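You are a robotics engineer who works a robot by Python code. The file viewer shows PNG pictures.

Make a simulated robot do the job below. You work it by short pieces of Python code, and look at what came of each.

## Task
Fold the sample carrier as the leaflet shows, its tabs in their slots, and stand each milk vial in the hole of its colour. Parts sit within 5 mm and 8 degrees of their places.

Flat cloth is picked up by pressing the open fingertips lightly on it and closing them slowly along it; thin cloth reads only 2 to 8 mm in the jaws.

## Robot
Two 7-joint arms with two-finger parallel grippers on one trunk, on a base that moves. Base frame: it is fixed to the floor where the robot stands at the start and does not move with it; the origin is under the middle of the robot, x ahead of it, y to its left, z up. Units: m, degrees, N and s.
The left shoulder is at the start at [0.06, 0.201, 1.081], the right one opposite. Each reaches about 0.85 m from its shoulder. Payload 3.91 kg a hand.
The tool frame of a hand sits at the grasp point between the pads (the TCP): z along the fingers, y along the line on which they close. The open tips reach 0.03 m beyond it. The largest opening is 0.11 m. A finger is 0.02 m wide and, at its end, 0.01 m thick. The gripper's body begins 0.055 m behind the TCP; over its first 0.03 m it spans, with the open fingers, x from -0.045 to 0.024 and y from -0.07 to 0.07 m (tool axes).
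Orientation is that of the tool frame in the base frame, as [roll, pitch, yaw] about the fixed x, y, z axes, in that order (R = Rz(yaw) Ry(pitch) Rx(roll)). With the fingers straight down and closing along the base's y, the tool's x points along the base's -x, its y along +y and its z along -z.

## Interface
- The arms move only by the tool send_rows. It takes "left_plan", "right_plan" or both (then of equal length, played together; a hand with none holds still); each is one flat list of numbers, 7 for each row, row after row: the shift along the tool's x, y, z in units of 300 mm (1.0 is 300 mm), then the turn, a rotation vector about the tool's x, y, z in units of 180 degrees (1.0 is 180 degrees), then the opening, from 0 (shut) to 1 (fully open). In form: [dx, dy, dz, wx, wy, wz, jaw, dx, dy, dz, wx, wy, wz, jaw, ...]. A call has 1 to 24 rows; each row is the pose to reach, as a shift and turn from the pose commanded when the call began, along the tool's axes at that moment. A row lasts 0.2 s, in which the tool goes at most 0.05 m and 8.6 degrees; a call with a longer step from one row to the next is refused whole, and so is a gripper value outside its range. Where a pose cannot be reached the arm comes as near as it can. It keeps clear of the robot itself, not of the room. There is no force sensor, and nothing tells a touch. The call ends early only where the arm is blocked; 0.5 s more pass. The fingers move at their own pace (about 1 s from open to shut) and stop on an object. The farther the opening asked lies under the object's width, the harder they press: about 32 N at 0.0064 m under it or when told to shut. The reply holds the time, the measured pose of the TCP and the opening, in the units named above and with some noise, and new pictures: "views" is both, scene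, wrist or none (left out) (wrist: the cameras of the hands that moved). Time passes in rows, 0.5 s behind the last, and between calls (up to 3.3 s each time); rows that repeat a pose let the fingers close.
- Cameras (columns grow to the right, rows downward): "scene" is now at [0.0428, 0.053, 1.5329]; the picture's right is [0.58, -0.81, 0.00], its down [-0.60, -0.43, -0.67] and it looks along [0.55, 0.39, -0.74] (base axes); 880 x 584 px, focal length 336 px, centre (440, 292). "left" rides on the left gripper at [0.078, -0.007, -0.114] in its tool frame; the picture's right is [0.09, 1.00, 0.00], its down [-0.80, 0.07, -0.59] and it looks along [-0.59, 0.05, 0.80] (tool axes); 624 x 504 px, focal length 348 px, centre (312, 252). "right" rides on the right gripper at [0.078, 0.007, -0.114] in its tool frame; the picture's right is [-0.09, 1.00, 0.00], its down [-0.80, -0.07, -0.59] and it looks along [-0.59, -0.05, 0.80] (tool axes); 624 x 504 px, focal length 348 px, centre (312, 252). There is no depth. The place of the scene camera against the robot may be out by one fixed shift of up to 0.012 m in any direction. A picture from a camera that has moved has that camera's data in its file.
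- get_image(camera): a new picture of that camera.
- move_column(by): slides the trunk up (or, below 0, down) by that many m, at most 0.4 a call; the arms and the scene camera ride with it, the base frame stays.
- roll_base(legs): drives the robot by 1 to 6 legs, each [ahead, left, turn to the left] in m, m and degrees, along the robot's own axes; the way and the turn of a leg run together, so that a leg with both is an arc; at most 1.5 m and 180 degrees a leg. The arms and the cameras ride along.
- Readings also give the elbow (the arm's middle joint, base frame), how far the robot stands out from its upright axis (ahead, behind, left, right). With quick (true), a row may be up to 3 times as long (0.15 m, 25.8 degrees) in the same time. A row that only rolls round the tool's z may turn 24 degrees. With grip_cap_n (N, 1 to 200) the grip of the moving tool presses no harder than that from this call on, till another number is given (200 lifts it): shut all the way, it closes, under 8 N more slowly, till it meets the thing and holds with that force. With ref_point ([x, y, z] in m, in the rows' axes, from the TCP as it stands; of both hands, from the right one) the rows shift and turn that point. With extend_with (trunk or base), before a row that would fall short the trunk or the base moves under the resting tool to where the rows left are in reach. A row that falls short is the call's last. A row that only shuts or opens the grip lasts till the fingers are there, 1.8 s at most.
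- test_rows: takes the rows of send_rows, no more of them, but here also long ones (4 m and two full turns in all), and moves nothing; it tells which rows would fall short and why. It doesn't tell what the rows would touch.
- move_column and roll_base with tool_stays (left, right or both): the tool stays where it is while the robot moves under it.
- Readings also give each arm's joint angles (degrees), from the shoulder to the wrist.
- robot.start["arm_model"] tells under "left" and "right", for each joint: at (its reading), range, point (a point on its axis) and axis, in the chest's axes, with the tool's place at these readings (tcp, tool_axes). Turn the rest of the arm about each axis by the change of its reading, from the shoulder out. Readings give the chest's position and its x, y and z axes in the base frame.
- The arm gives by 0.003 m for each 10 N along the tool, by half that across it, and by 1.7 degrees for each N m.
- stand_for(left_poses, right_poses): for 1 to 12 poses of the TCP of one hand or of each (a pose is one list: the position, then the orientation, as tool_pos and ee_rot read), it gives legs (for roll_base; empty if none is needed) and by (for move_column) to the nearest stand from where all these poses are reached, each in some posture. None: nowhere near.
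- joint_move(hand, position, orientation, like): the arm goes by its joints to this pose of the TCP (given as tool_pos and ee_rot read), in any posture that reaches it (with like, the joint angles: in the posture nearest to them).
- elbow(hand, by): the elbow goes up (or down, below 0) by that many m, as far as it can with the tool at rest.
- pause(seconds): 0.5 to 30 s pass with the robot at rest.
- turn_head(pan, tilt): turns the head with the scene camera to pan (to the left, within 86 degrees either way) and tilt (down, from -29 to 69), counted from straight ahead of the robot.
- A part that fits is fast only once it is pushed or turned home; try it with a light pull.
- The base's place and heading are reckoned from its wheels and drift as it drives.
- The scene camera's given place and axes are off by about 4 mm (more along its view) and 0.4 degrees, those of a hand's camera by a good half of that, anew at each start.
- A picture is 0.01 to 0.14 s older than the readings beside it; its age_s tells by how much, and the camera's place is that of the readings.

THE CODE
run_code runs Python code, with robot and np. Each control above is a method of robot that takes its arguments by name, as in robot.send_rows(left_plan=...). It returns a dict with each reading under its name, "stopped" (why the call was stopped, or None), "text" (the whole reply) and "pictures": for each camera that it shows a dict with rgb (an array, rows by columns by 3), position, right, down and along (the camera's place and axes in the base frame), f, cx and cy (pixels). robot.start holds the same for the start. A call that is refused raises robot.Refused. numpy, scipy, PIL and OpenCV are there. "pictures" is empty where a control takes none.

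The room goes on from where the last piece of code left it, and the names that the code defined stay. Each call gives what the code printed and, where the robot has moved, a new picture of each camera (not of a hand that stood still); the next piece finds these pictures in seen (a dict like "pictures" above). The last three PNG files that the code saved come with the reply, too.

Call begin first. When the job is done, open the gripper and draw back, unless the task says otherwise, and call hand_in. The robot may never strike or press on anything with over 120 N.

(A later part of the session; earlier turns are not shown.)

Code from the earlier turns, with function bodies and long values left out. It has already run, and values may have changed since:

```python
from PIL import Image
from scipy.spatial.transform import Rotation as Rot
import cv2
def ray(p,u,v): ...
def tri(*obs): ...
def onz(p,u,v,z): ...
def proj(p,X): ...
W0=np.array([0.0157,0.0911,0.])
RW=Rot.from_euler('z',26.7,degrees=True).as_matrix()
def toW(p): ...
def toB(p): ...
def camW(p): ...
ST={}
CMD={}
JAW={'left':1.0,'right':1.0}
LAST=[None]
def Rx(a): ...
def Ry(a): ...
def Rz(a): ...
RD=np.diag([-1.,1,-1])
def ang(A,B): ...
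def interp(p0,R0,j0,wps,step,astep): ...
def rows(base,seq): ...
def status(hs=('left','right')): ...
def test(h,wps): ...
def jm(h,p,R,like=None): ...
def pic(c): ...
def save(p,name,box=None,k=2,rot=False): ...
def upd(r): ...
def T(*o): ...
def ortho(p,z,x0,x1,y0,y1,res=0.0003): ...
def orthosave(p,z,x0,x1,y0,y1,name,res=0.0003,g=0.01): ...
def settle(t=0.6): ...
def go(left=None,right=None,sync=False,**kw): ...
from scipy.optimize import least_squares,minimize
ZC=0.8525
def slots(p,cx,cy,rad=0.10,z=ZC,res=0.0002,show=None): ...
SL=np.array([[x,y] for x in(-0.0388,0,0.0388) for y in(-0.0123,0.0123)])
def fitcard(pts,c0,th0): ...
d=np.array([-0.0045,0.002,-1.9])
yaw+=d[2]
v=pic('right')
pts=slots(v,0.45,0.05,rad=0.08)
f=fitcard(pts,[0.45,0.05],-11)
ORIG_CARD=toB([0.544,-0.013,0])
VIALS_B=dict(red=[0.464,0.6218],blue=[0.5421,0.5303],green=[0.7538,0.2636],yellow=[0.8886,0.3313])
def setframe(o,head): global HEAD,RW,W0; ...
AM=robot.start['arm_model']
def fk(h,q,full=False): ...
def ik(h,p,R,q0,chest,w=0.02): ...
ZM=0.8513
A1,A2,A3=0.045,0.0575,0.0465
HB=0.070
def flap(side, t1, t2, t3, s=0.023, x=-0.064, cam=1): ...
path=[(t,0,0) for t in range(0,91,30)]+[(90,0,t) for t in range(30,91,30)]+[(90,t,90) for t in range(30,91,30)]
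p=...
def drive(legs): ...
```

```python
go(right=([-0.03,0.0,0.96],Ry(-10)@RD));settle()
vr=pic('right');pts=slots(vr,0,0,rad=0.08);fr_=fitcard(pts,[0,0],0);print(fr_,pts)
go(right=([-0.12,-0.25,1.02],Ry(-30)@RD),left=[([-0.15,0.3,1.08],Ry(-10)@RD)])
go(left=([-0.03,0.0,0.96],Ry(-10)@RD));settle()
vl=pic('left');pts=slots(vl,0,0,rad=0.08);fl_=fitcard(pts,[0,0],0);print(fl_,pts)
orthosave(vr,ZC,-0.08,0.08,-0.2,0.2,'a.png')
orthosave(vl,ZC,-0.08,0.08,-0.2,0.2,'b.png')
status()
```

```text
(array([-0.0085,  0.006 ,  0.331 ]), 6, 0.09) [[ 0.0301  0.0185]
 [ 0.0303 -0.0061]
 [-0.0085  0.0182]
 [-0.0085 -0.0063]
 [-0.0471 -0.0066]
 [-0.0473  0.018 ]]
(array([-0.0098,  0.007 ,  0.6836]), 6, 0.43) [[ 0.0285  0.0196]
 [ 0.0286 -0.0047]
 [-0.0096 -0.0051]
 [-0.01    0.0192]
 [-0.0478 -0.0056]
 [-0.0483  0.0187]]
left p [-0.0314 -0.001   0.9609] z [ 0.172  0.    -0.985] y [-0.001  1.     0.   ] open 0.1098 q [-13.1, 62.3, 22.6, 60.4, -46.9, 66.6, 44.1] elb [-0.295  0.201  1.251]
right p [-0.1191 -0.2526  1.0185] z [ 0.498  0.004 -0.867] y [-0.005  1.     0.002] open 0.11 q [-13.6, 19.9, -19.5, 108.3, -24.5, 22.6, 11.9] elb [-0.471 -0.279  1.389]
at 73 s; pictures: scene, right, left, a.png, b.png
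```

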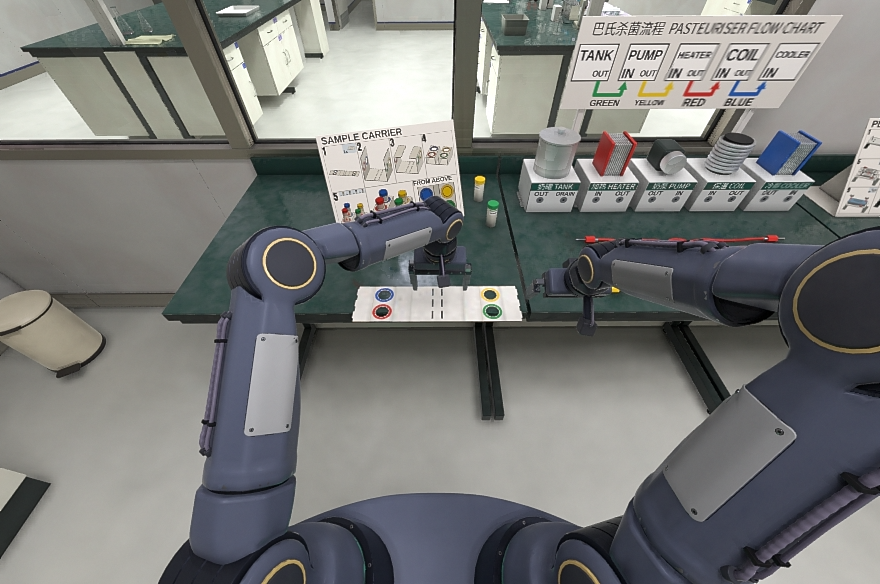

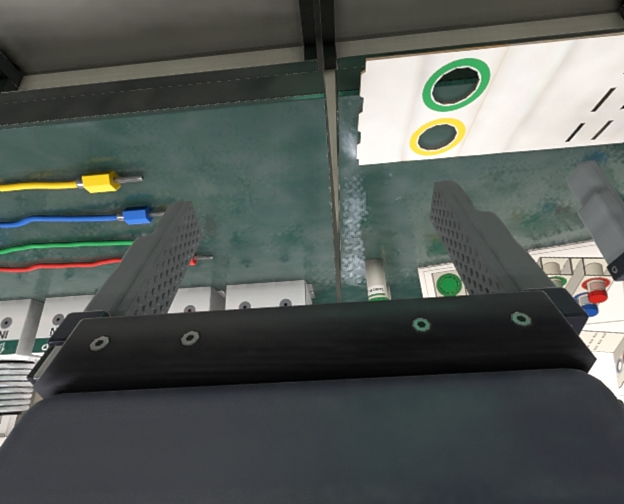

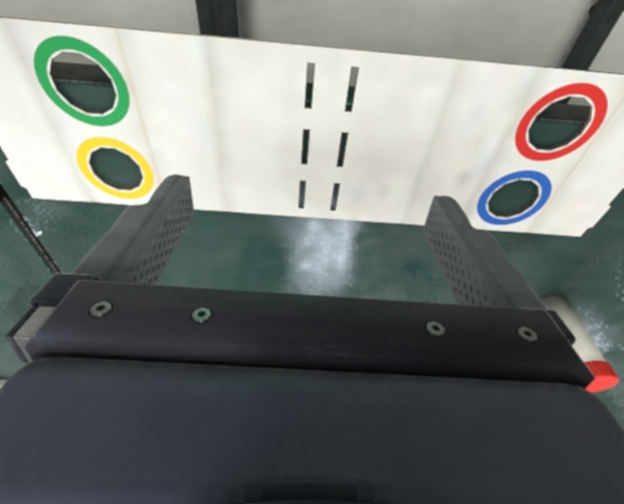

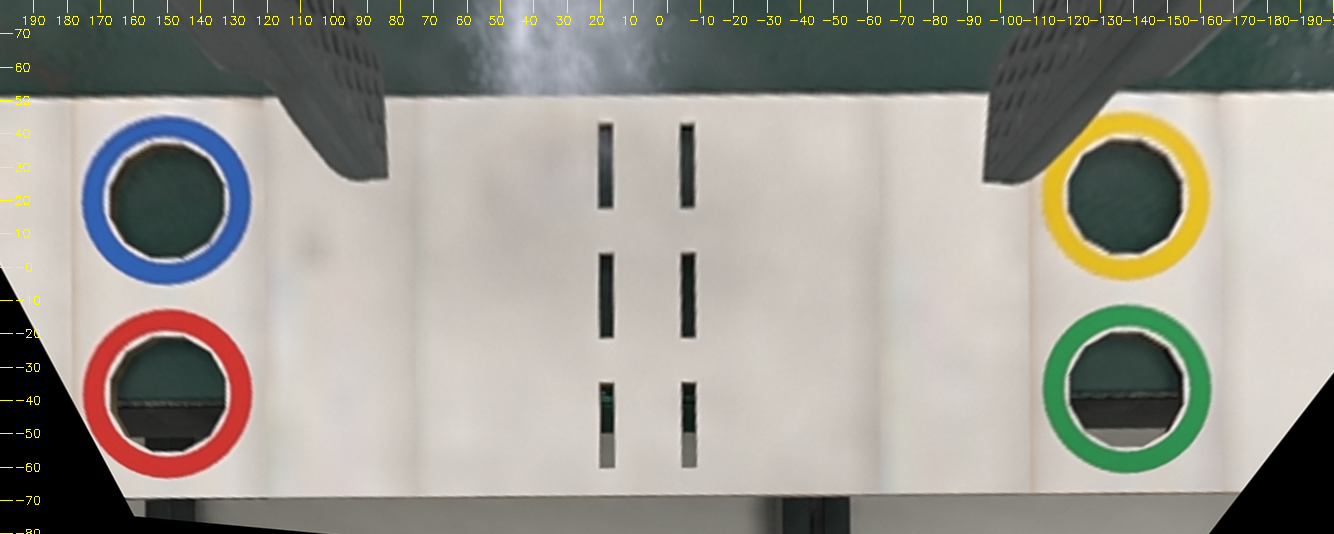

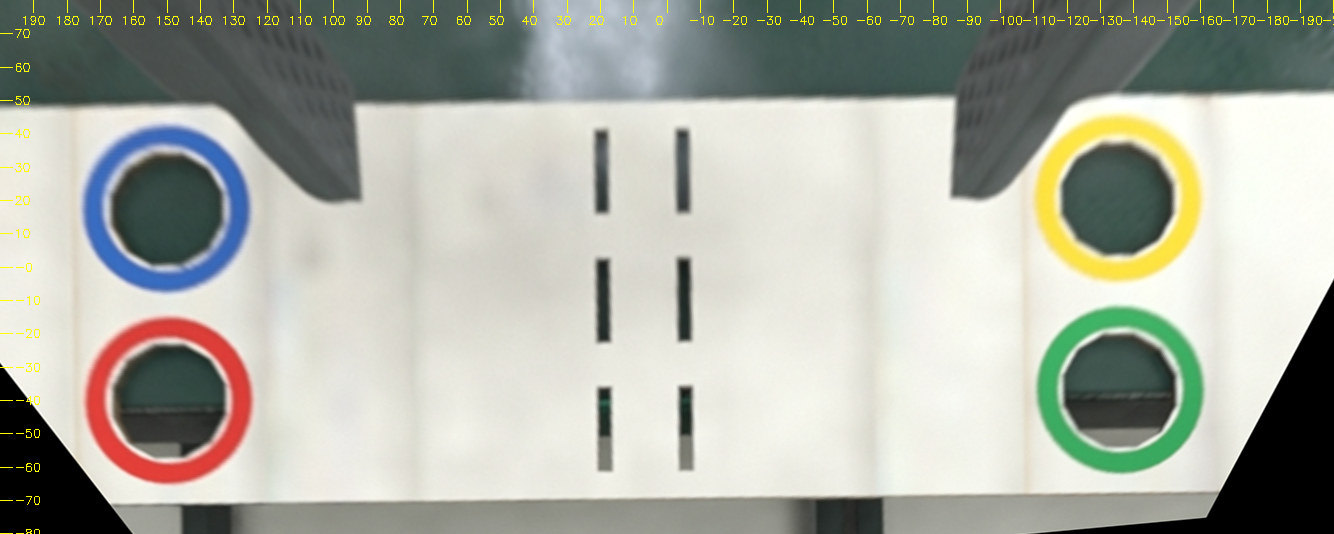

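```python
setframe(toB([-0.009,0.0065,0]),HEAD+0.45)
def snap(h):
    settle();p=pic(h);p['tool']=ST[h];return p
CAL={'left':[],'right':[]}
poses=[([-0.03,0,0.96],Ry(-10)@RD),([-0.05,0.08,0.93],Ry(-30)@RD),([-0.05,-0.08,0.93],Ry(-30)@RD),([0.0,0.02,0.97],Rz(60)@Ry(-10)@RD),([0.0,-0.02,0.97],Rz(-60)@Ry(-10)@RD),([-0.03,0,1.03],Ry(0)@RD),([-0.02,0,0.90],Ry(-20)@RD)]
go(right=([-0.12,-0.38,1.05],Ry(-30)@RD))
for w in poses:
    go(left=w);CAL['left'].append(snap('left'))
go(left=[([-0.08,0.05,1.0],Ry(-20)@RD),([-0.12,0.38,1.05],Ry(-30)@RD)])
for w in poses:
    go(right=w);CAL['right'].append(snap('right'))
go(right=[([-0.08,-0.05,1.0],Ry(-20)@RD),([-0.15,-0.2,1.02],Ry(-30)@RD)])
ims=[np.concatenate([c['rgb'][:300] for c in CAL[h]],0) for h in CAL]
Image.fromarray(np.concatenate(ims,1)).resize((832,1400)).save('a.png')
```

```text
at 121 s; pictures: scene, right, left, a.png
```

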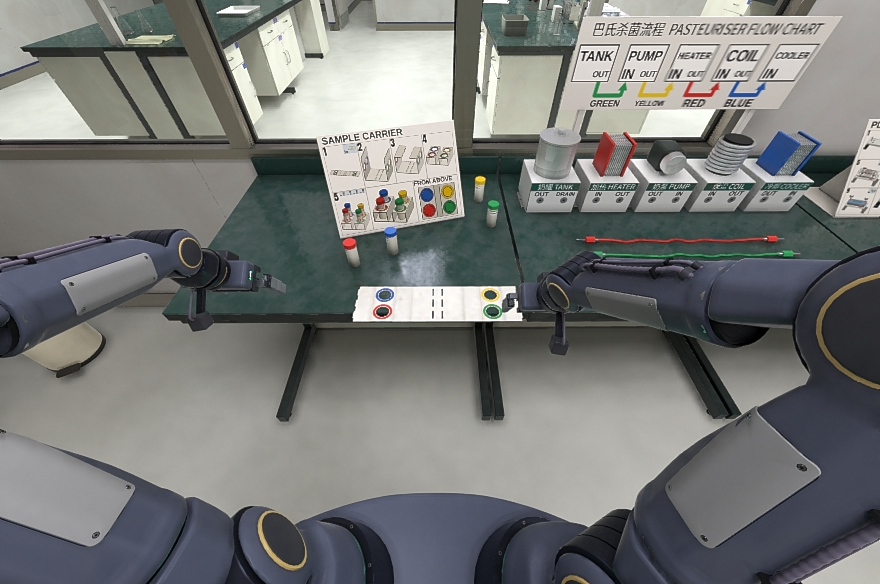

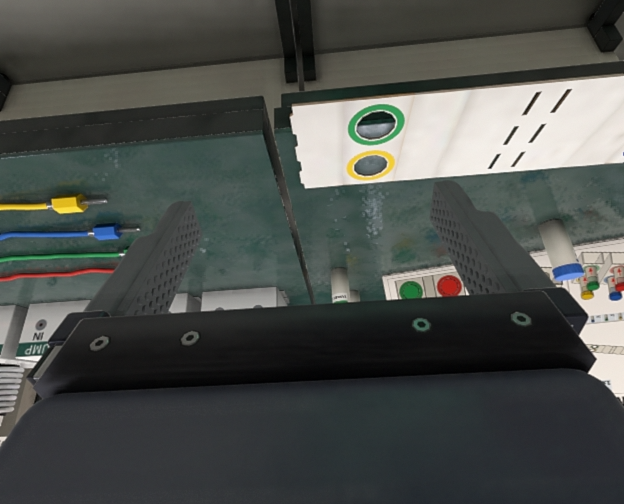

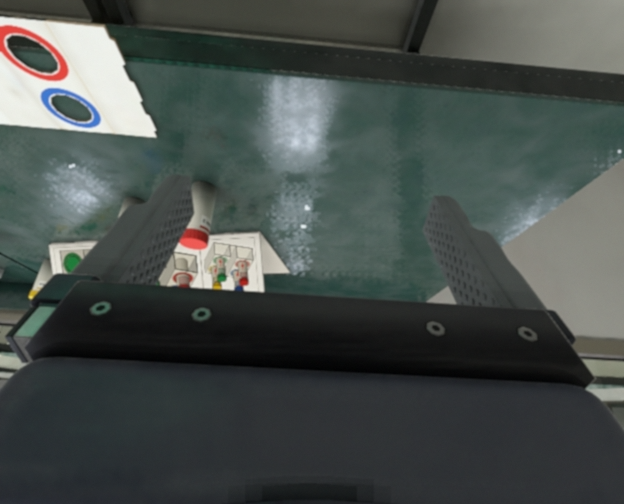

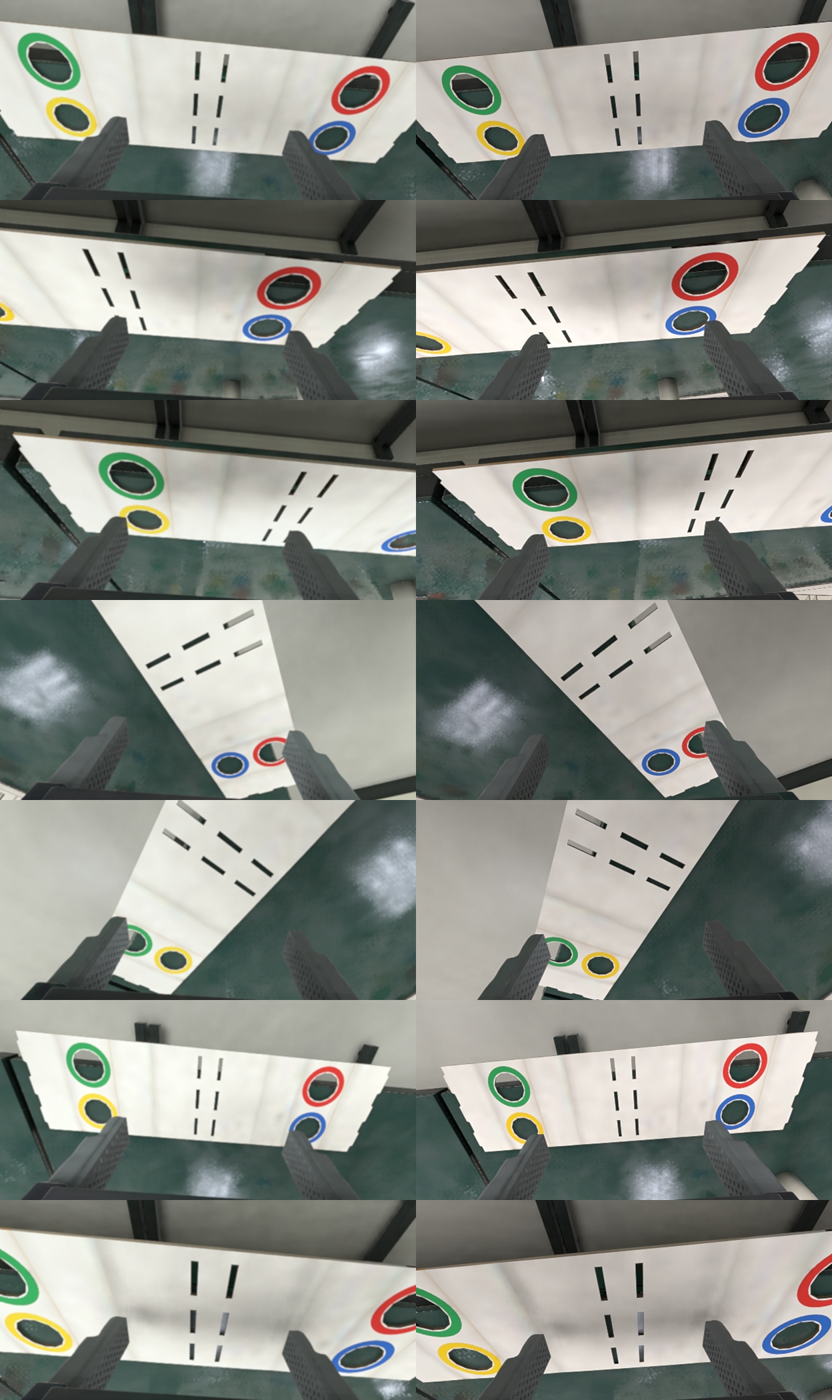

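```python
HUE=dict(red=0,yellow=25,green=72,blue=110)
def colmask(im,c):
    hsv=cv2.cvtColor(im,cv2.COLOR_RGB2HSV).astype(int);dh=np.abs((hsv[...,0]-HUE[c]+90)%180-90)
    return (dh<12)&(hsv[...,1]>95)&(hsv[...,2]>95)
def ringc(p,c,cx,cy,z,res=0.0002,rad=0.034):
    im=ortho(p,z,cx-rad,cx+rad,cy-rad,cy+rad,res);m=colmask(im,c);n=m.shape[0];P=[]
    for a in np.radians(np.arange(0,360,5)):
        rr=np.arange(0.015,0.032,res/2);i=np.clip(((rad-rr*np.cos(a))/res).round().astype(int),0,n-1);j=np.clip(((rad-rr*np.sin(a))/res).round().astype(int),0,m.shape[1]-1)
        k=np.nonzero(m[i,j])[0]
        if len(k) and 0.004<len(k)*res/2<0.009 and k[-1]<len(rr)-2:
            r_=rr[k].mean();P.append([cx+r_*np.cos(a),cy+r_*np.sin(a)])
    if len(P)<48: return None
    P=np.array(P);s_=least_squares(lambda q:(np.linalg.norm(P-q[:2],axis=1)-q[2])*1000,[cx,cy,0.022],loss='soft_l1',f_scale=0.2,x_scale=1e-3)
    return s_.x
RG=dict(red=(-1,1),blue=(1,1),green=(-1,-1),yellow=(1,-1))
OBS=[]
for h in CAL:
    for k_,p in enumerate(CAL[h]):
        for q in slots(p,0,0,rad=0.08):
            j=np.argmin(np.linalg.norm(SL-q,axis=1))
            if np.linalg.norm(SL[j]-q)<0.005: OBS.append((h,k_,'s',np.sign(SL[j]),proj(p,[q[0],q[1],ZC])[0]))
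        for c,(a,b) in RG.items():
            q=ringc(p,c,a*0.029,b*0.144,ZC)
            if q is not None: OBS.append((h,k_,'r',np.array([a,b]),proj(p,[q[0],q[1],ZC])[0]))
print(len(OBS))
def corr(p,d):
    C=np.stack([p['right'],p['down'],p['along']],1);U,_,Vt=np.linalg.svd(C);C=U@Vt;q=dict(p)
    q['position']=p['position']+C@d[:3];C=C@Rot.from_rotvec(d[3:6]).as_matrix()
    q['right'],q['down'],q['along']=C.T;return q
def res(x):
    cams={(h,k_):corr(p,x[:6] if h=='left' else x[6:12]) for h in CAL for k_,p in enumerate(CAL[h])};o=[]
    for h,k_,t,sg,uv in OBS:
        l=sg*(x[16:18] if t=='s' else x[18:20]);X=Rz(x[15])@np.array([l[0],l[1],0])+x[12:15]
        o+=list(proj(cams[h,k_],X)[0]-uv)
    return np.r_[o,x[:3]/0.01,x[6:9]/0.01,x[3:6]/0.02,x[9:12]/0.02]
x0=np.r_[np.zeros(12),0,0,ZC,0,0.0388,0.0123,0.029,0.144]
s_=least_squares(res,x0,x_scale=np.r_[np.full(15,1e-3),0.1,np.full(4,1e-3)],loss='soft_l1',f_scale=0.5)
print(np.sqrt(np.mean(res(x0)**2)),np.sqrt(np.mean(s_.fun**2)));print((s_.x*1000).round(2))
```

```text
104
2.477784166485417 1.3729081722755734
[ -1.02   1.85  -1.77   8.76   3.88  -1.25  -0.57  -2.86  -1.67  -1.17
   4.29   0.79  -1.41   0.75 852.92  83.82  38.58  12.24  28.96 143.44]
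at 121 s; pictures: none, as the robot has not moved
```

```python
r_=s_.fun[:2*len(OBS)].reshape(-1,2)
for h in CAL:
    for k_ in range(7):
        I=[i for i,o in enumerate(OBS) if o[0]==h and o[1]==k_];print(h,k_,len(I),r_[I].mean(0).round(2),r_[I].std(0).round(2))
for h in CAL:
    for p in CAL[h]:
        P_,R_=p['tool'];print(h,(R_.T@(p['position']-P_)*1000).round(1),(R_.T@p['along']).round(4))
```

```text
left 0 10 [ 0.24 -1.07] [0.41 0.74]
left 1 7 [-1.63  0.52] [0.47 0.17]
left 2 7 [-1.87 -1.03] [0.48 0.88]
left 3 6 [-0.02 -1.59] [0.79 0.43]
left 4 5 [-4.05  0.43] [0.54 0.19]
left 5 9 [1.39 0.7 ] [0.73 0.58]
left 6 8 [2.82 0.77] [1.04 0.47]
right 0 10 [-0.37  2.08] [0.64 0.69]
right 1 6 [-0.64 -0.86] [0.65 0.71]
right 2 7 [-0.99  0.64] [0.63 0.54]
right 3 5 [0.02 0.35] [0.23 0.31]
right 4 6 [ 0.32 -1.89] [0.4  0.86]
right 5 10 [ 0.5  -0.35] [0.17 0.52]
right 6 8 [ 0.13 -0.32] [0.62 0.38]
left [  77.5   -6.4 -113.2] [-0.5934  0.0515  0.8032]
left [  77.5   -6.6 -112.1] [-0.5925  0.0518  0.8039]
left [  76.7   -5.9 -114.1] [-0.5903  0.055   0.8052]
left [  77.    -7.1 -114.1] [-0.5927  0.0512  0.8038]
left [  77.9   -4.6 -114.4] [-0.5922  0.0519  0.8041]
left [  76.    -8.9 -114.8] [-0.5906  0.0511  0.8053]
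left [  76.9   -7.6 -112.8] [-0.5907  0.0511  0.8052]
right [  79.2    6.1 -113.8] [-0.5925 -0.0518  0.8039]
right [  76.9    5.5 -113.9] [-0.5931 -0.0526  0.8033]
right [  79.2    6.5 -114.6] [-0.5937 -0.0517  0.8031]
right [  78.7    5.6 -113.6] [-0.5929 -0.0512  0.8036]
right [  77.2    6.7 -113. ] [-0.5921 -0.0514  0.8042]
right [  77.7    4.2 -114.4] [-0.5929 -0.0512  0.8036]
right [  77.6    6.4 -112.9] [-0.5929 -0.0536  0.8035]
at 121 s; pictures: none, as the robot has not moved
```

```python
MT={}
for h in CAL:
    t=np.mean([p['tool'][1].T@(p['position']-p['tool'][0]) for p in CAL[h]],0)
    C=np.mean([p['tool'][1].T@np.stack([p['right'],p['down'],p['along']],1) for p in CAL[h]],0);U,_,Vt=np.linalg.svd(C);MT[h]=(t,U@Vt)
def viatool(p,h):
    q=dict(p);P_,R_=p['tool'];q['position']=P_+R_@MT[h][0];q['right'],q['down'],q['along']=(R_@MT[h][1]).T;return q
CAL0=CAL;CAL={h:[viatool(p,h) for p in CAL0[h]] for h in CAL0}
s2=least_squares(res,x0,x_scale=np.r_[np.full(15,1e-3),0.1,np.full(4,1e-3)],loss='soft_l1',f_scale=0.5)
print(np.sqrt(np.mean(s2.fun**2)));print((s2.x*1000).round(2))
r_=s2.fun[:2*len(OBS)].reshape(-1,2)
for h in CAL:
    for k_ in range(7):
        I=[i for i,o in enumerate(OBS) if o[0]==h and o[1]==k_];print(h,k_,len(I),r_[I].mean(0).round(2),r_[I].std(0).round(2))
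for i in range(4):
    settle(0.5);p=pic('right');print(ST['right'][0],p['position'],p['along'])
```

```text
0.6782046662994378
[  1.46  -0.12  -3.66   0.08  -5.65  -3.35   1.03  -2.93  -3.78  -2.63
  -0.83  -4.11  -1.97   0.83 853.12 136.85  39.02  12.36  29.09 144.35]
left 0 10 [ 1.04 -1.27] [0.49 0.65]
left 1 7 [-0.58 -0.07] [0.64 0.43]
left 2 7 [ 0.06 -0.3 ] [0.25 0.44]
left 3 6 [-0.07 -0.16] [0.27 0.18]
left 4 5 [-0.87  0.3 ] [0.1  0.13]
left 5 9 [-0.4   0.66] [0.16 0.65]
left 6 8 [0.31 0.43] [0.38 0.46]
right 0 10 [0.28 0.01] [0.17 0.15]
right 1 6 [-0.38  1.11] [0.35 0.28]
right 2 7 [-0.55 -0.07] [0.2  0.34]
right 3 5 [0.29 0.08] [0.13 0.33]
right 4 6 [ 1.19 -0.75] [0.14 0.12]
right 5 10 [-0.54  0.14] [0.4 0.6]
right 6 8 [ 0.05 -0.42] [0.24 0.37]
[-0.149  -0.2     1.0206] [-0.2731 -0.1962  1.0802] [ 0.9158 -0.0449 -0.399 ]
[-0.149  -0.2     1.0206] [-0.2731 -0.1962  1.0802] [ 0.9158 -0.0448 -0.399 ]
[-0.149  -0.2     1.0206] [-0.2731 -0.1962  1.0802] [ 0.9158 -0.0448 -0.399 ]
[-0.149  -0.2     1.0206] [-0.2731 -0.1962  1.0802] [ 0.9158 -0.0448 -0.399 ]
at 123 s; pictures: scene
```

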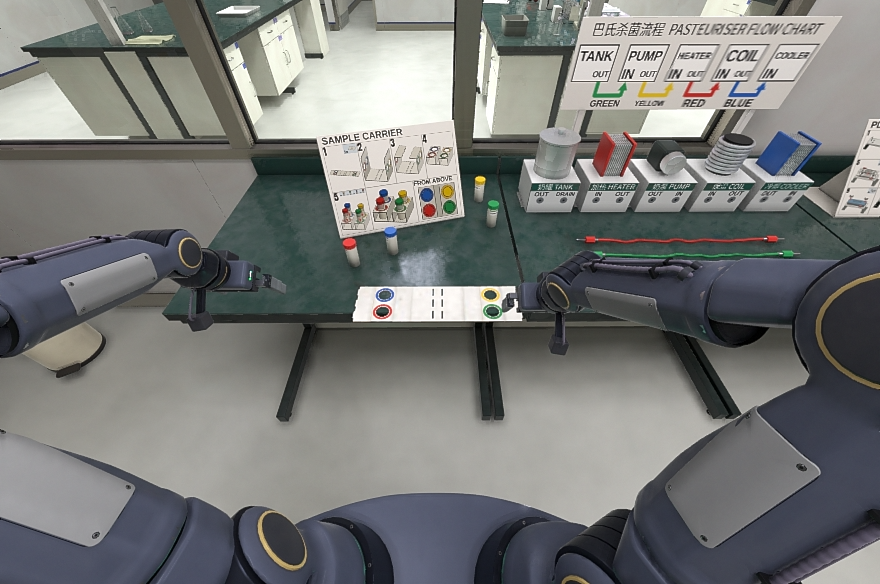

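```python
for h,d in(('left',s2.x[:6]),('right',s2.x[6:12])):
    t,C=MT[h];MT[h]=(t+C@d[:3],C@Rot.from_rotvec(d[3:6]).as_matrix())
def snap(h,wait=True):
    if wait: settle(0.5)
    p=pic(h);p['tool']=ST[h];return viatool(p,h)
setframe(toB([s2.x[12],s2.x[13],0]),HEAD+s2.x[15])
ZC=0.853;ZM=0.8515;A1,A2,A3=0.0452,0.0576,0.0465;HB=0.0702
def fix(h,p=None,R=None,n=2,tol=0.0004):
    # remove the steady offset between my command and the measured pose
    p=CMD[h][0].copy() if p is None else np.array(p,float);R=CMD[h][1].copy() if R is None else R
    for i in range(n):
        settle(0.5)
        if np.linalg.norm(ST[h][0]-p)<tol and ang(ST[h][1],R)<0.25: break
        CMD[h]=ST[h];go(**{h:(p,R)})
    settle(0.5);print('fix',h,((ST[h][0]-p)*1000).round(1),round(ang(ST[h][1],R),2))
def horiz(xt,yaw=0):
    xt=np.array(xt,float);zt=np.array([1.,0,0]);return Rz(yaw)@np.stack([xt,np.cross(zt,xt),zt],1)
RH=horiz([0,-1,0]);pH=np.array([-0.067,-0.042,ZM+0.0003])
pL,RL=flap(1,0,0,0,x=-0.067)
bk=np.array([-0.07,0,0])
test('right',[([-0.16,-0.15,0.95],Ry(-90)@RD),(pH+bk,RH),(pH,RH)])
test('left',[([-0.16,0.25,0.95],Ry(-90)@RD),(pL+bk,RL),(pL,RL),flap(1,45,15,10),flap(1,105,15,10)])
```

```text
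every row is in reach
every row is in reach
at 123 s; pictures: scene
```

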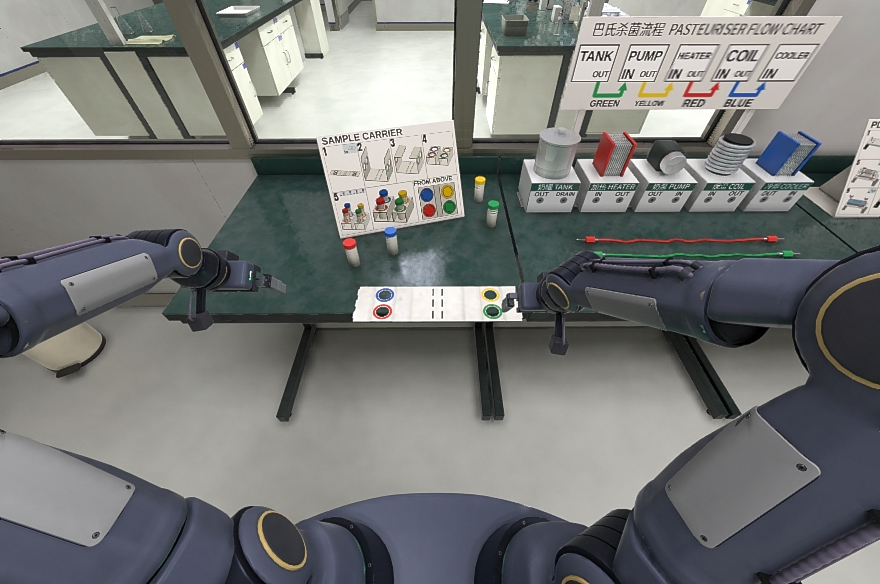

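```python
go(right=[([-0.16,-0.15,0.95],Ry(-90)@RD,0.35),(pH+bk,RH)],left=[([-0.16,0.25,0.95],Ry(-90)@RD,0.35),(pL+bk,RL)])
fix('right');fix('left');status()
```

```text
fix right [ 1.6 -1.5  0.1] 0.44
fix left [-1.  -0.3 -1.1] 0.11
left p [-0.138   0.1957  0.8504] z [ 1.    -0.001  0.   ] y [ 0.     0.002 -1.   ] open 0.0389 q [30.0, 78.5, 11.1, 119.5, -27.8, -101.0, 51.9] elb [-0.286  0.384  1.095]
right p [-0.1354 -0.0436  0.8519] z [1.    0.003 0.007] y [ 0.007  0.002 -1.   ] open 0.0383 q [-67.6, 106.9, -40.4, 112.2, 55.6, -70.6, -56.8] elb [-0.449  0.117  1.096]
at 134 s; pictures: scene, right, left
```

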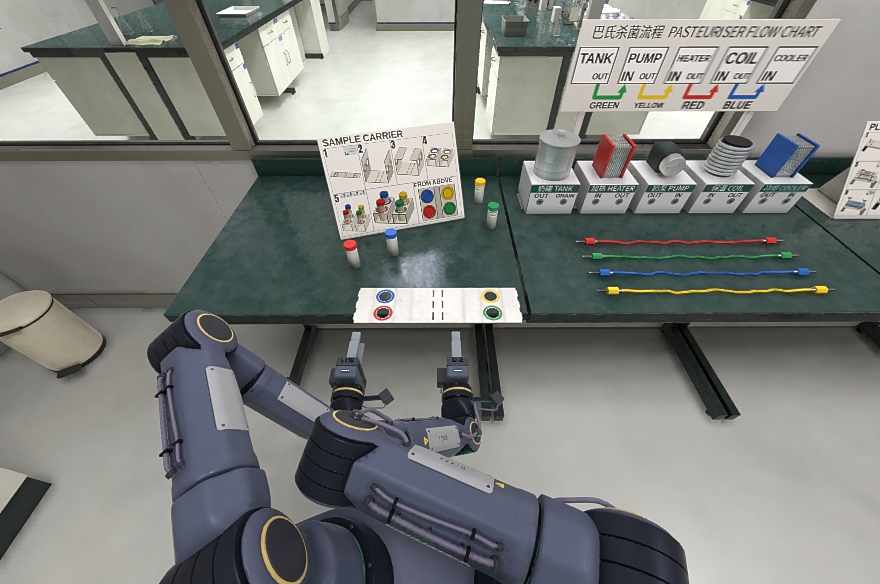

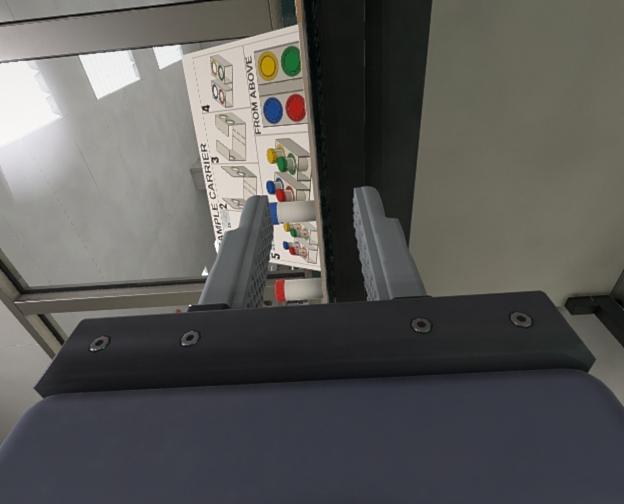

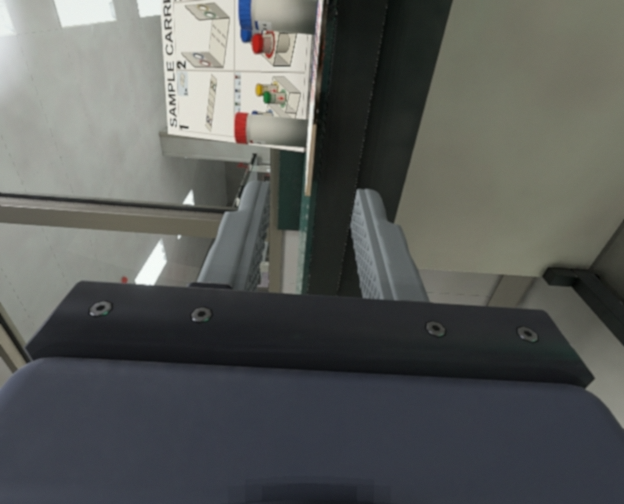

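```python
def chest(): return toW(LAST[0]['chest position'])
RH=horiz([0,1,0],yaw=20)
tipH=np.array([-0.040,-0.040,ZM+0.0003]);pH=tipH-0.03*RH[:,2]
go(right=([-0.17,-0.12,0.87],RH@Rz(90)),astep=8)
go(right=(pH-0.07*RH[:,2],RH),astep=8)
status(['right'])
for h in('right','left'):
    p0=CMD[h][0].copy()
    for d in ([0,0,0],[0,0,0],[0,0,0.001],[0,0,0.002],[0,0,0.001],[0,0,0],[0,0.001,0],[0,0.002,0],[0,0,0]):
        go(**{h:(p0+d,None)});a=(ST[h][0]-CMD[h][0])*1000;settle(0.5);print(h,d,a.round(1),((ST[h][0]-CMD[h][0])*1000).round(1),round(ang(ST[h][1],CMD[h][1]),2),toW(LAST[0][h+'_elbow']).round(3),chest()[2])
```

```text
lag right [-0.017  -0.0217  0.0097] 39.0
right p [-0.151  -0.0959  0.8615] z [ 0.941  0.339 -0.001] y [ 0.214 -0.592  0.777] open 0.0383 q [-57.6, 118.5, -54.4, 120.7, 35.3, -94.4, -171.8] elb [-0.413  0.093  1.02 ]
lag right [-0.017  -0.0216  0.0098] 39.2
right [0, 0, 0] [-17.  -21.6   9.8] [-17.  -21.6   9.8] 39.2 [-0.413  0.093  1.02 ] 1.0882
lag right [-0.017  -0.0216  0.0098] 39.2
right [0, 0, 0] [-17.  -21.6   9.8] [-17.  -21.7   9.8] 39.2 [-0.413  0.093  1.02 ] 1.0882
lag right [-0.0171 -0.0218  0.0089] 39.2
right [0, 0, 0.001] [-17.1 -21.8   8.9] [-17.1 -21.8   9.2] 39.2 [-0.413  0.093  1.02 ] 1.0882
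lag right [-0.0166 -0.0218  0.0095] 39.3
right [0, 0, 0.002] [-16.6 -21.8   9.5] [-16.7 -21.9   9.8] 39.2 [-0.411  0.09   1.026] 1.0886
lag right [-0.0145 -0.0203  0.0091] 39.2
right [0, 0, 0.001] [-14.5 -20.3   9.1] [-14.5 -20.2   9. ] 39.2 [-0.408  0.092  1.028] 1.0886
lag right [-0.0161 -0.0197  0.01  ] 39.2
right [0, 0, 0] [-16.1 -19.7  10. ] [-16.1 -19.7   9.9] 39.2 [-0.414  0.092  1.024] 1.0886
lag right [-0.0158 -0.0208  0.0107] 39.2
right [0, 0.001, 0] [-15.8 -20.8  10.7] [-15.9 -20.9  10.7] 39.2 [-0.412  0.092  1.025] 1.0886
lag right [-0.0155 -0.02    0.0106] 39.2
right [0, 0.002, 0] [-15.5 -20.   10.6] [-15.5 -20.1  10.5] 39.2 [-0.41   0.093  1.027] 1.0886
lag right [-0.0181 -0.0183  0.0095] 39.2
right [0, 0, 0] [-18.1 -18.3   9.5] [-18.1 -18.2   9.6] 39.2 [-0.411  0.095  1.026] 1.0886
left [0, 0, 0] [ 0.8 -0.6 -0.3] [ 0.8 -0.6 -0.3] 0.3 [-0.285  0.384  1.095] 1.0886
left [0, 0, 0] [ 0.8 -0.6 -0.3] [ 0.8 -0.6 -0.3] 0.3 [-0.285  0.384  1.095] 1.0886
left [0, 0, 0.001] [-1.2  0.5 -1. ] [-1.1  0.4 -0.9] 0.3 [-0.285  0.384  1.097] 1.0886
left [0, 0, 0.002] [ 1.6  0.1 -2. ] [ 1.6  0.2 -1.8] 0.3 [-0.283  0.383  1.098] 1.0886
left [0, 0, 0.001] [ 1.6  0.2 -0.8] [ 1.6  0.2 -0.9] 0.3 [-0.283  0.383  1.098] 1.0886
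left [0, 0, 0] [ 1.1 -0.2 -0.5] [ 1.1 -0.2 -0.5] 0.3 [-0.286  0.381  1.098] 1.0886
left [0, 0.001, 0] [ 0.6 -0.2 -0.9] [ 0.6 -0.1 -0.9] 0.3 [-0.289  0.386  1.095] 1.0886
left [0, 0.002, 0] [ 0.7 -0.2 -0.3] [ 0.7 -0.2 -0.3] 0.3 [-0.289  0.386  1.095] 1.0886
left [0, 0, 0] [0.2 0.1 0.1] [0.2 0.1 0. ] 0.3 [-0.287  0.382  1.098] 1.0886
at 156 s; pictures: scene, right
```

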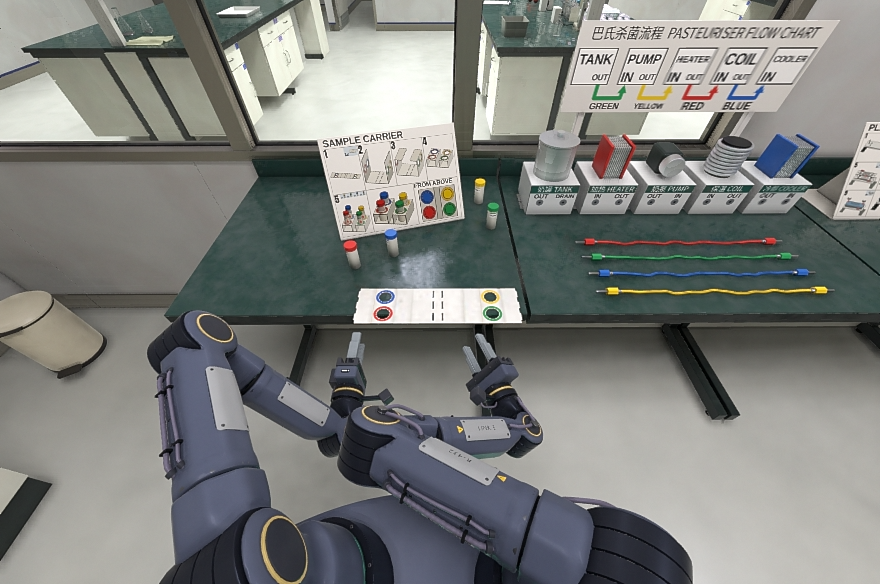

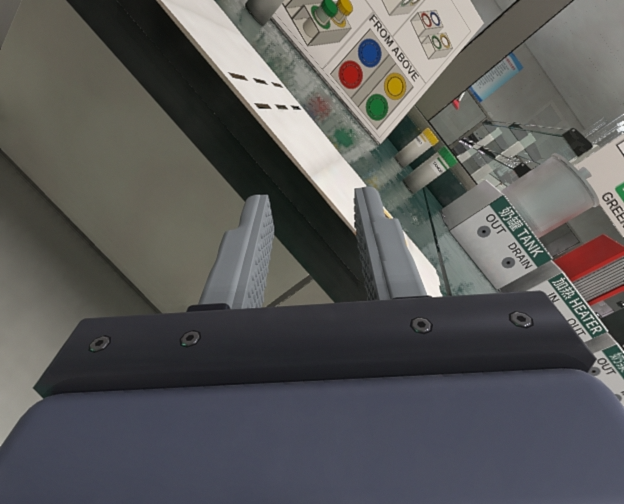

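```python
def go(left=None,right=None,step=0.03,astep=7,views='none',lim=0.008,**kw):
    plans={h:w for h,w in(('left',left),('right',right)) if w is not None};seqs={}
    for h,w in plans.items():
        if isinstance(w,tuple): w=[w]
        seqs[h]=interp(*CMD[h],JAW[h],w,step,astep)
    n=max(len(q) for q in seqs.values())
    for q in seqs.values(): q+=[q[-1]]*(n-len(q))
    for i in range(0,n,24):
        a={h+'_plan':rows(CMD[h],q[i:i+24]) for h,q in seqs.items()}
        r=upd(robot.send_rows(views=views if i+24>=n else 'none',**a,**kw));bad=bool(r['stopped'])
        for h,q in seqs.items():
            e=q[i:i+24][-1];CMD[h]=(e[0],e[1]);JAW[h]=e[2]
            if np.linalg.norm(ST[h][0]-e[0])>lim or ang(ST[h][1],e[1])>3: bad=True
        if bad:
            print('PROBLEM',r['stopped'],[(h,ST[h][0]-CMD[h][0],ang(ST[h][1],CMD[h][1])) for h in seqs]);print(r['text'])
            for h in seqs: CMD[h]=ST[h]
            raise RuntimeError('stopped or short')
    return r
def err(h): return ((ST[h][0]-CMD[h][0])*1000).round(1),(np.degrees(Rot.from_matrix(ST[h][1]@CMD[h][1].T).as_rotvec())).round(1)
CMD['right']=ST['right']
q,e=ik('right',pH-0.08*RH[:,2],RH,np.array([-10,70,-20,110,0,-90,40.]),chest());print(q.round(0),e,fk('right',q,True)[2][3]+chest())
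go(right=([-0.20,-0.16,0.90],None))
jm('right',np.array([-0.19,-0.14,0.88]),RH,like=[float(x) for x in q]);settle();CMD['right']=ST['right']
status()
```

```text
[   3.   80.   -5.  118.  -23. -102.   68.] 0.007573107473730649 [-0.2382 -0.2331  1.1356]
left p [-0.1372  0.1947  0.8523] z [ 1.    -0.001 -0.005] y [-0.005  0.    -1.   ] open 0.0389 q [30.2, 79.0, 11.0, 119.1, -27.8, -100.6, 52.1] elb [-0.287  0.382  1.098]
right p [-0.1906 -0.1403  0.8795] z [ 0.939  0.343 -0.002] y [0.001 0.002 1.   ] open 0.0383 q [22.8, 73.6, -1.0, 128.5, -42.8, -100.3, 56.8] elb [-0.274 -0.348  1.138]
at 163 s; pictures: scene, right
```

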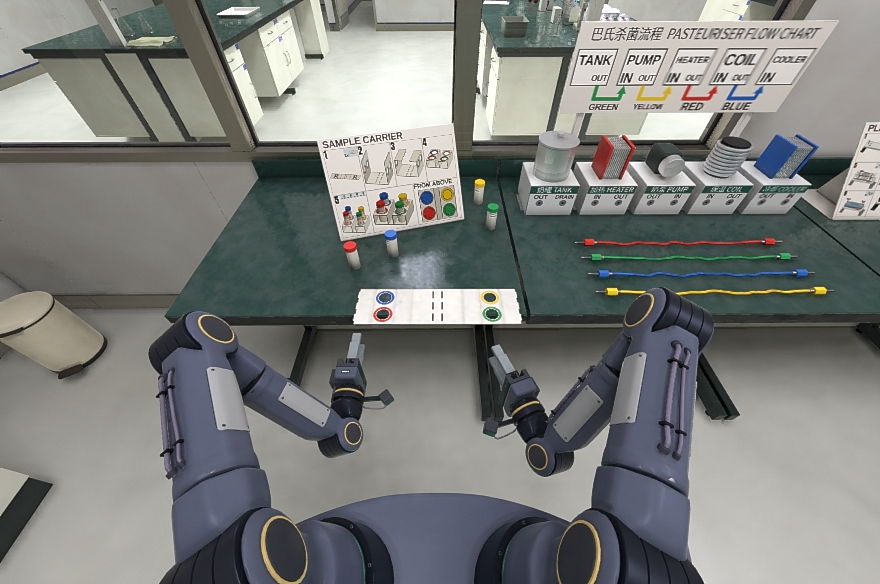

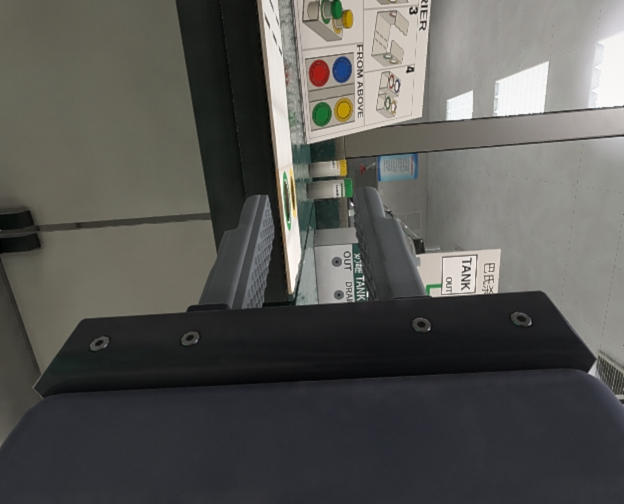

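```python
def trim(h,p,R=None,tol=(0.001,0.001,0.0005),n=8,g=0.6):
    p=np.array(p,float)
    for i in range(n):
        e=ST[h][0]-p;Rc=None;ea=0
        if R is not None:
            rv=Rot.from_matrix(R@ST[h][1].T).as_rotvec();ea=np.degrees(np.linalg.norm(rv));Rc=Rot.from_rotvec(g*rv).as_matrix()@CMD[h][1]
        if np.all(np.abs(e)<tol) and ea<0.45: break
        go(**{h:(CMD[h][0]-g*e,Rc)})
    print('trim',h,i,((ST[h][0]-p)*1000).round(1),None if R is None else round(ang(ST[h][1],R),2))
def jaw(h,j,n=1,**kw):
    r=go(**{h:[(None,None,j)]*n},**kw);return r[h+'_opening']
go(right=(pH-0.05*RH[:,2],RH))
go(right=(pH,RH),left=(pL,RL),step=0.012)
trim('right',pH,RH);trim('left',pL,RL)
```

```text
trim right 0 [0.  0.7 0.4] 0.15
trim left 3 [ 0.7 -0.4  0. ] 0.11
at 168 s; pictures: scene, right, left
```

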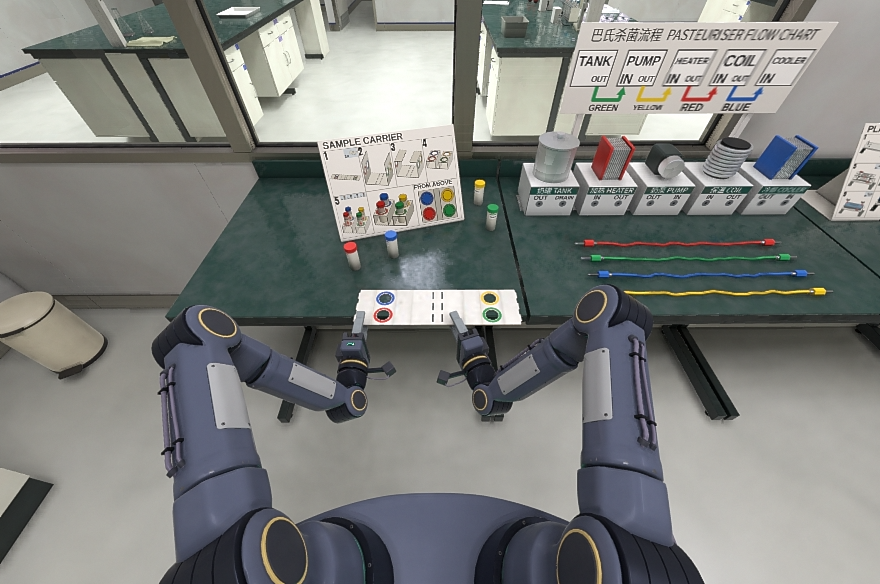

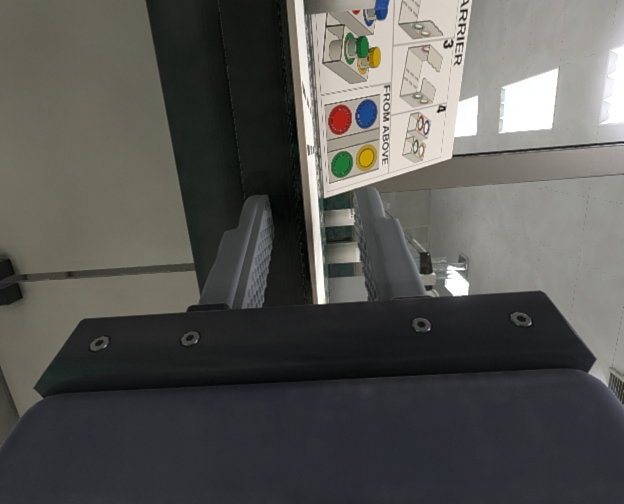

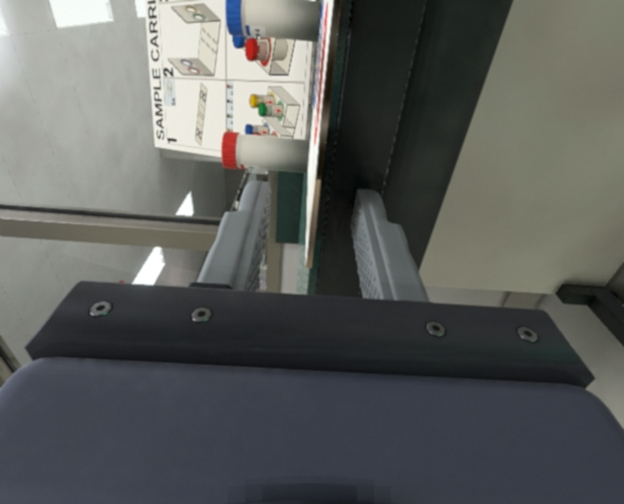

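```python
print(jaw('right',0.0,grip_cap_n=25));print(jaw('left',0.0,grip_cap_n=20));settle()
print(err('left'),err('right'),LAST[0]['left_opening'],LAST[0]['right_opening'])
def fold(h,a,b,n,x=-0.067,s=0.023,cam=1,off=np.zeros(3),**kw):
    side=1 if h=='left' else -1;a=np.array(a,float);b=np.array(b,float);w=[]
    for i in range(1,n+1):
        p,R=flap(side,*(a+(b-a)*i/n),x=x,s=s,cam=cam);w.append((p+off,R))
    r=go(**{h:w},**kw);print(b,'L',*err('left'),'R',*err('right'),r['left_opening'],r['right_opening'])
fold('left',(0,0,0),(12,8,6),8)
fold('left',(12,8,6),(35,13,8),8)
def scn(name='s.png',box=(330,230,550,380),k=6):
    p=pic('scene');save(p,name,box=box,k=k);return p
scn()
```

```text
0.0023
0.0022
(array([-0.7, -1.3, -1.6]), array([-0.1,  0.4, -0.2])) (array([0.3, 0.5, 0.6]), array([-0. ,  0.1,  0.1])) 0.0022 0.0019
[12.  8.  6.] L [-0.1  0.8 -1.4] [-0.4  0.4 -0.1] R [0.2 0.1 0.6] [ 0.1  0.1 -0. ] 0.0022 0.0019
[35. 13.  8.] L [1.  1.8 0.4] [-0.2  0.4  0.1] R [0.4 0.6 0.7] [ 0.1  0.1 -0. ] 0.0022 0.0019
at 177 s; pictures: scene, right, left, s.png
```

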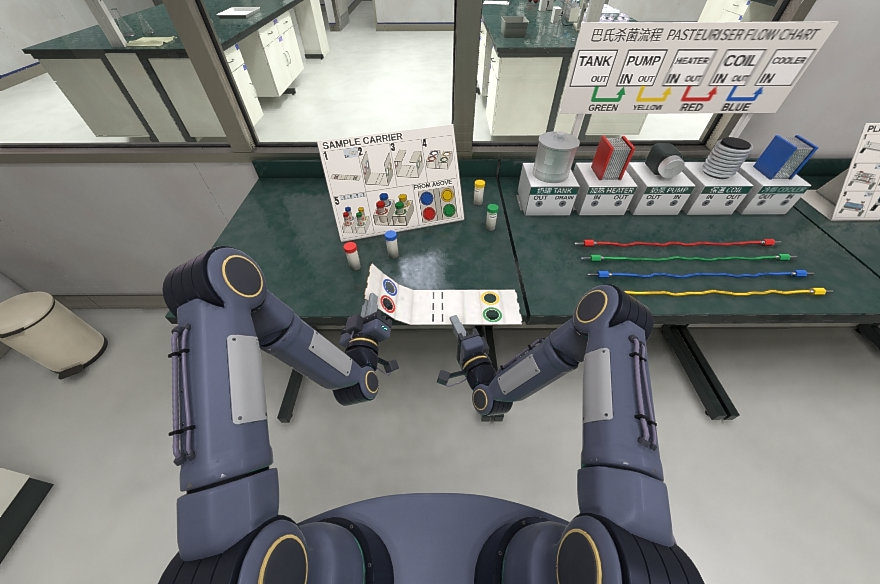

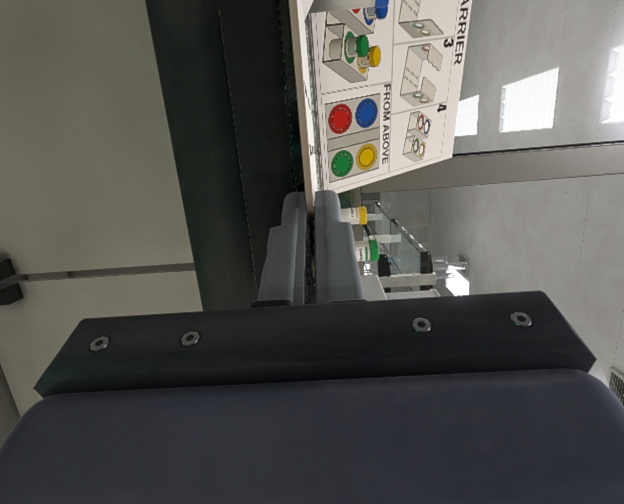

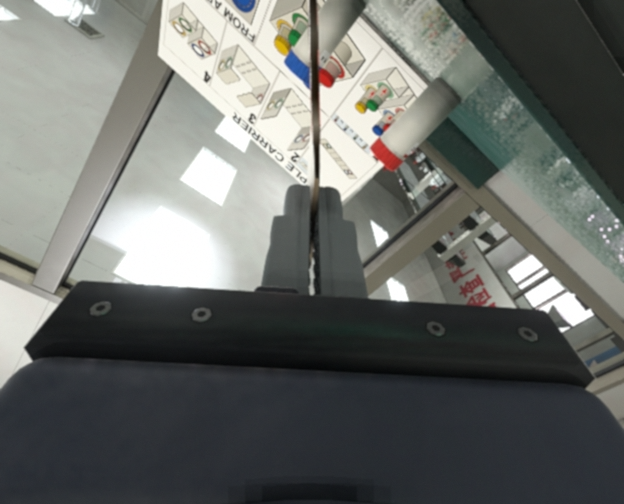

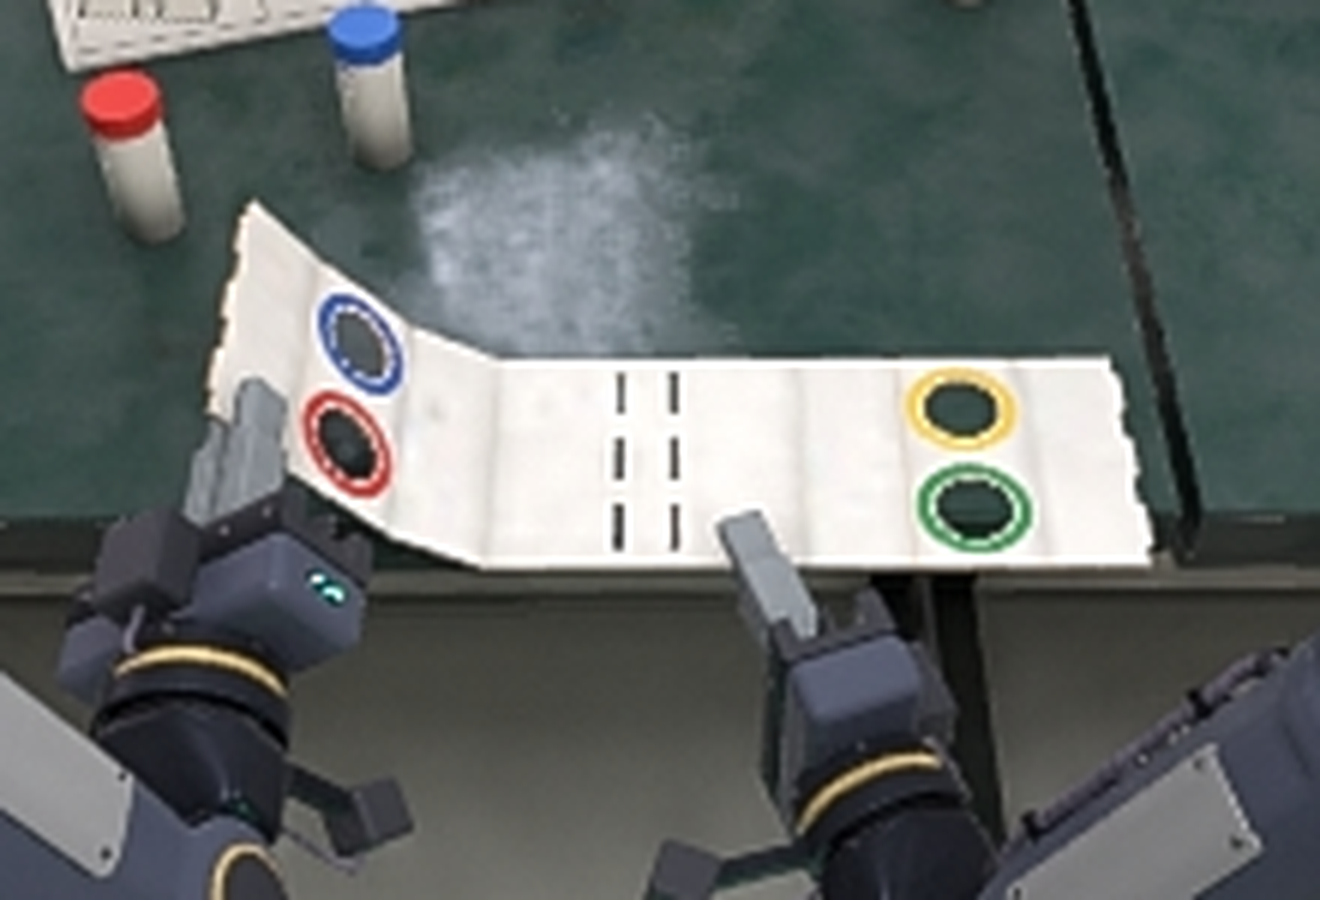

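```python
fold('left',(35,13,8),(65,13,8),10)
fold('left',(65,13,8),(92,13,8),10)
p1=scn('a.png')
print(jaw('left',0.6));settle(1.0)
p2=scn('b.png');status()
```

```text
[65. 13.  8.] L [0.8 0.8 0.2] [-0.4  0.1 -0.1] R [0.7 0.6 0.8] [-0.1  0.1 -0. ] 0.0022 0.0019
[92. 13.  8.] L [-0.8  0.3 -0.5] [-0.   0.2 -0.1] R [0.6 0.6 0.8] [0.  0.2 0.1] 0.002 0.0019
0.0664
left p [-0.0677  0.0452  0.9728] z [ 1.    -0.003 -0.004] y [0.005 0.921 0.391] open 0.0664 q [-21.4, 64.5, -1.7, 113.3, 20.7, -87.4, -42.3] elb [-0.286  0.15   1.273]
right p [-0.0676 -0.0496  0.8527] z [ 0.939  0.343 -0.002] y [ 0.002 -0.001  1.   ] open 0.0019 q [12.6, 81.1, 11.2, 104.0, -27.9, -82.2, 58.9] elb [-0.248 -0.285  1.118]
at 184 s; pictures: scene, left, a.png, b.png
```

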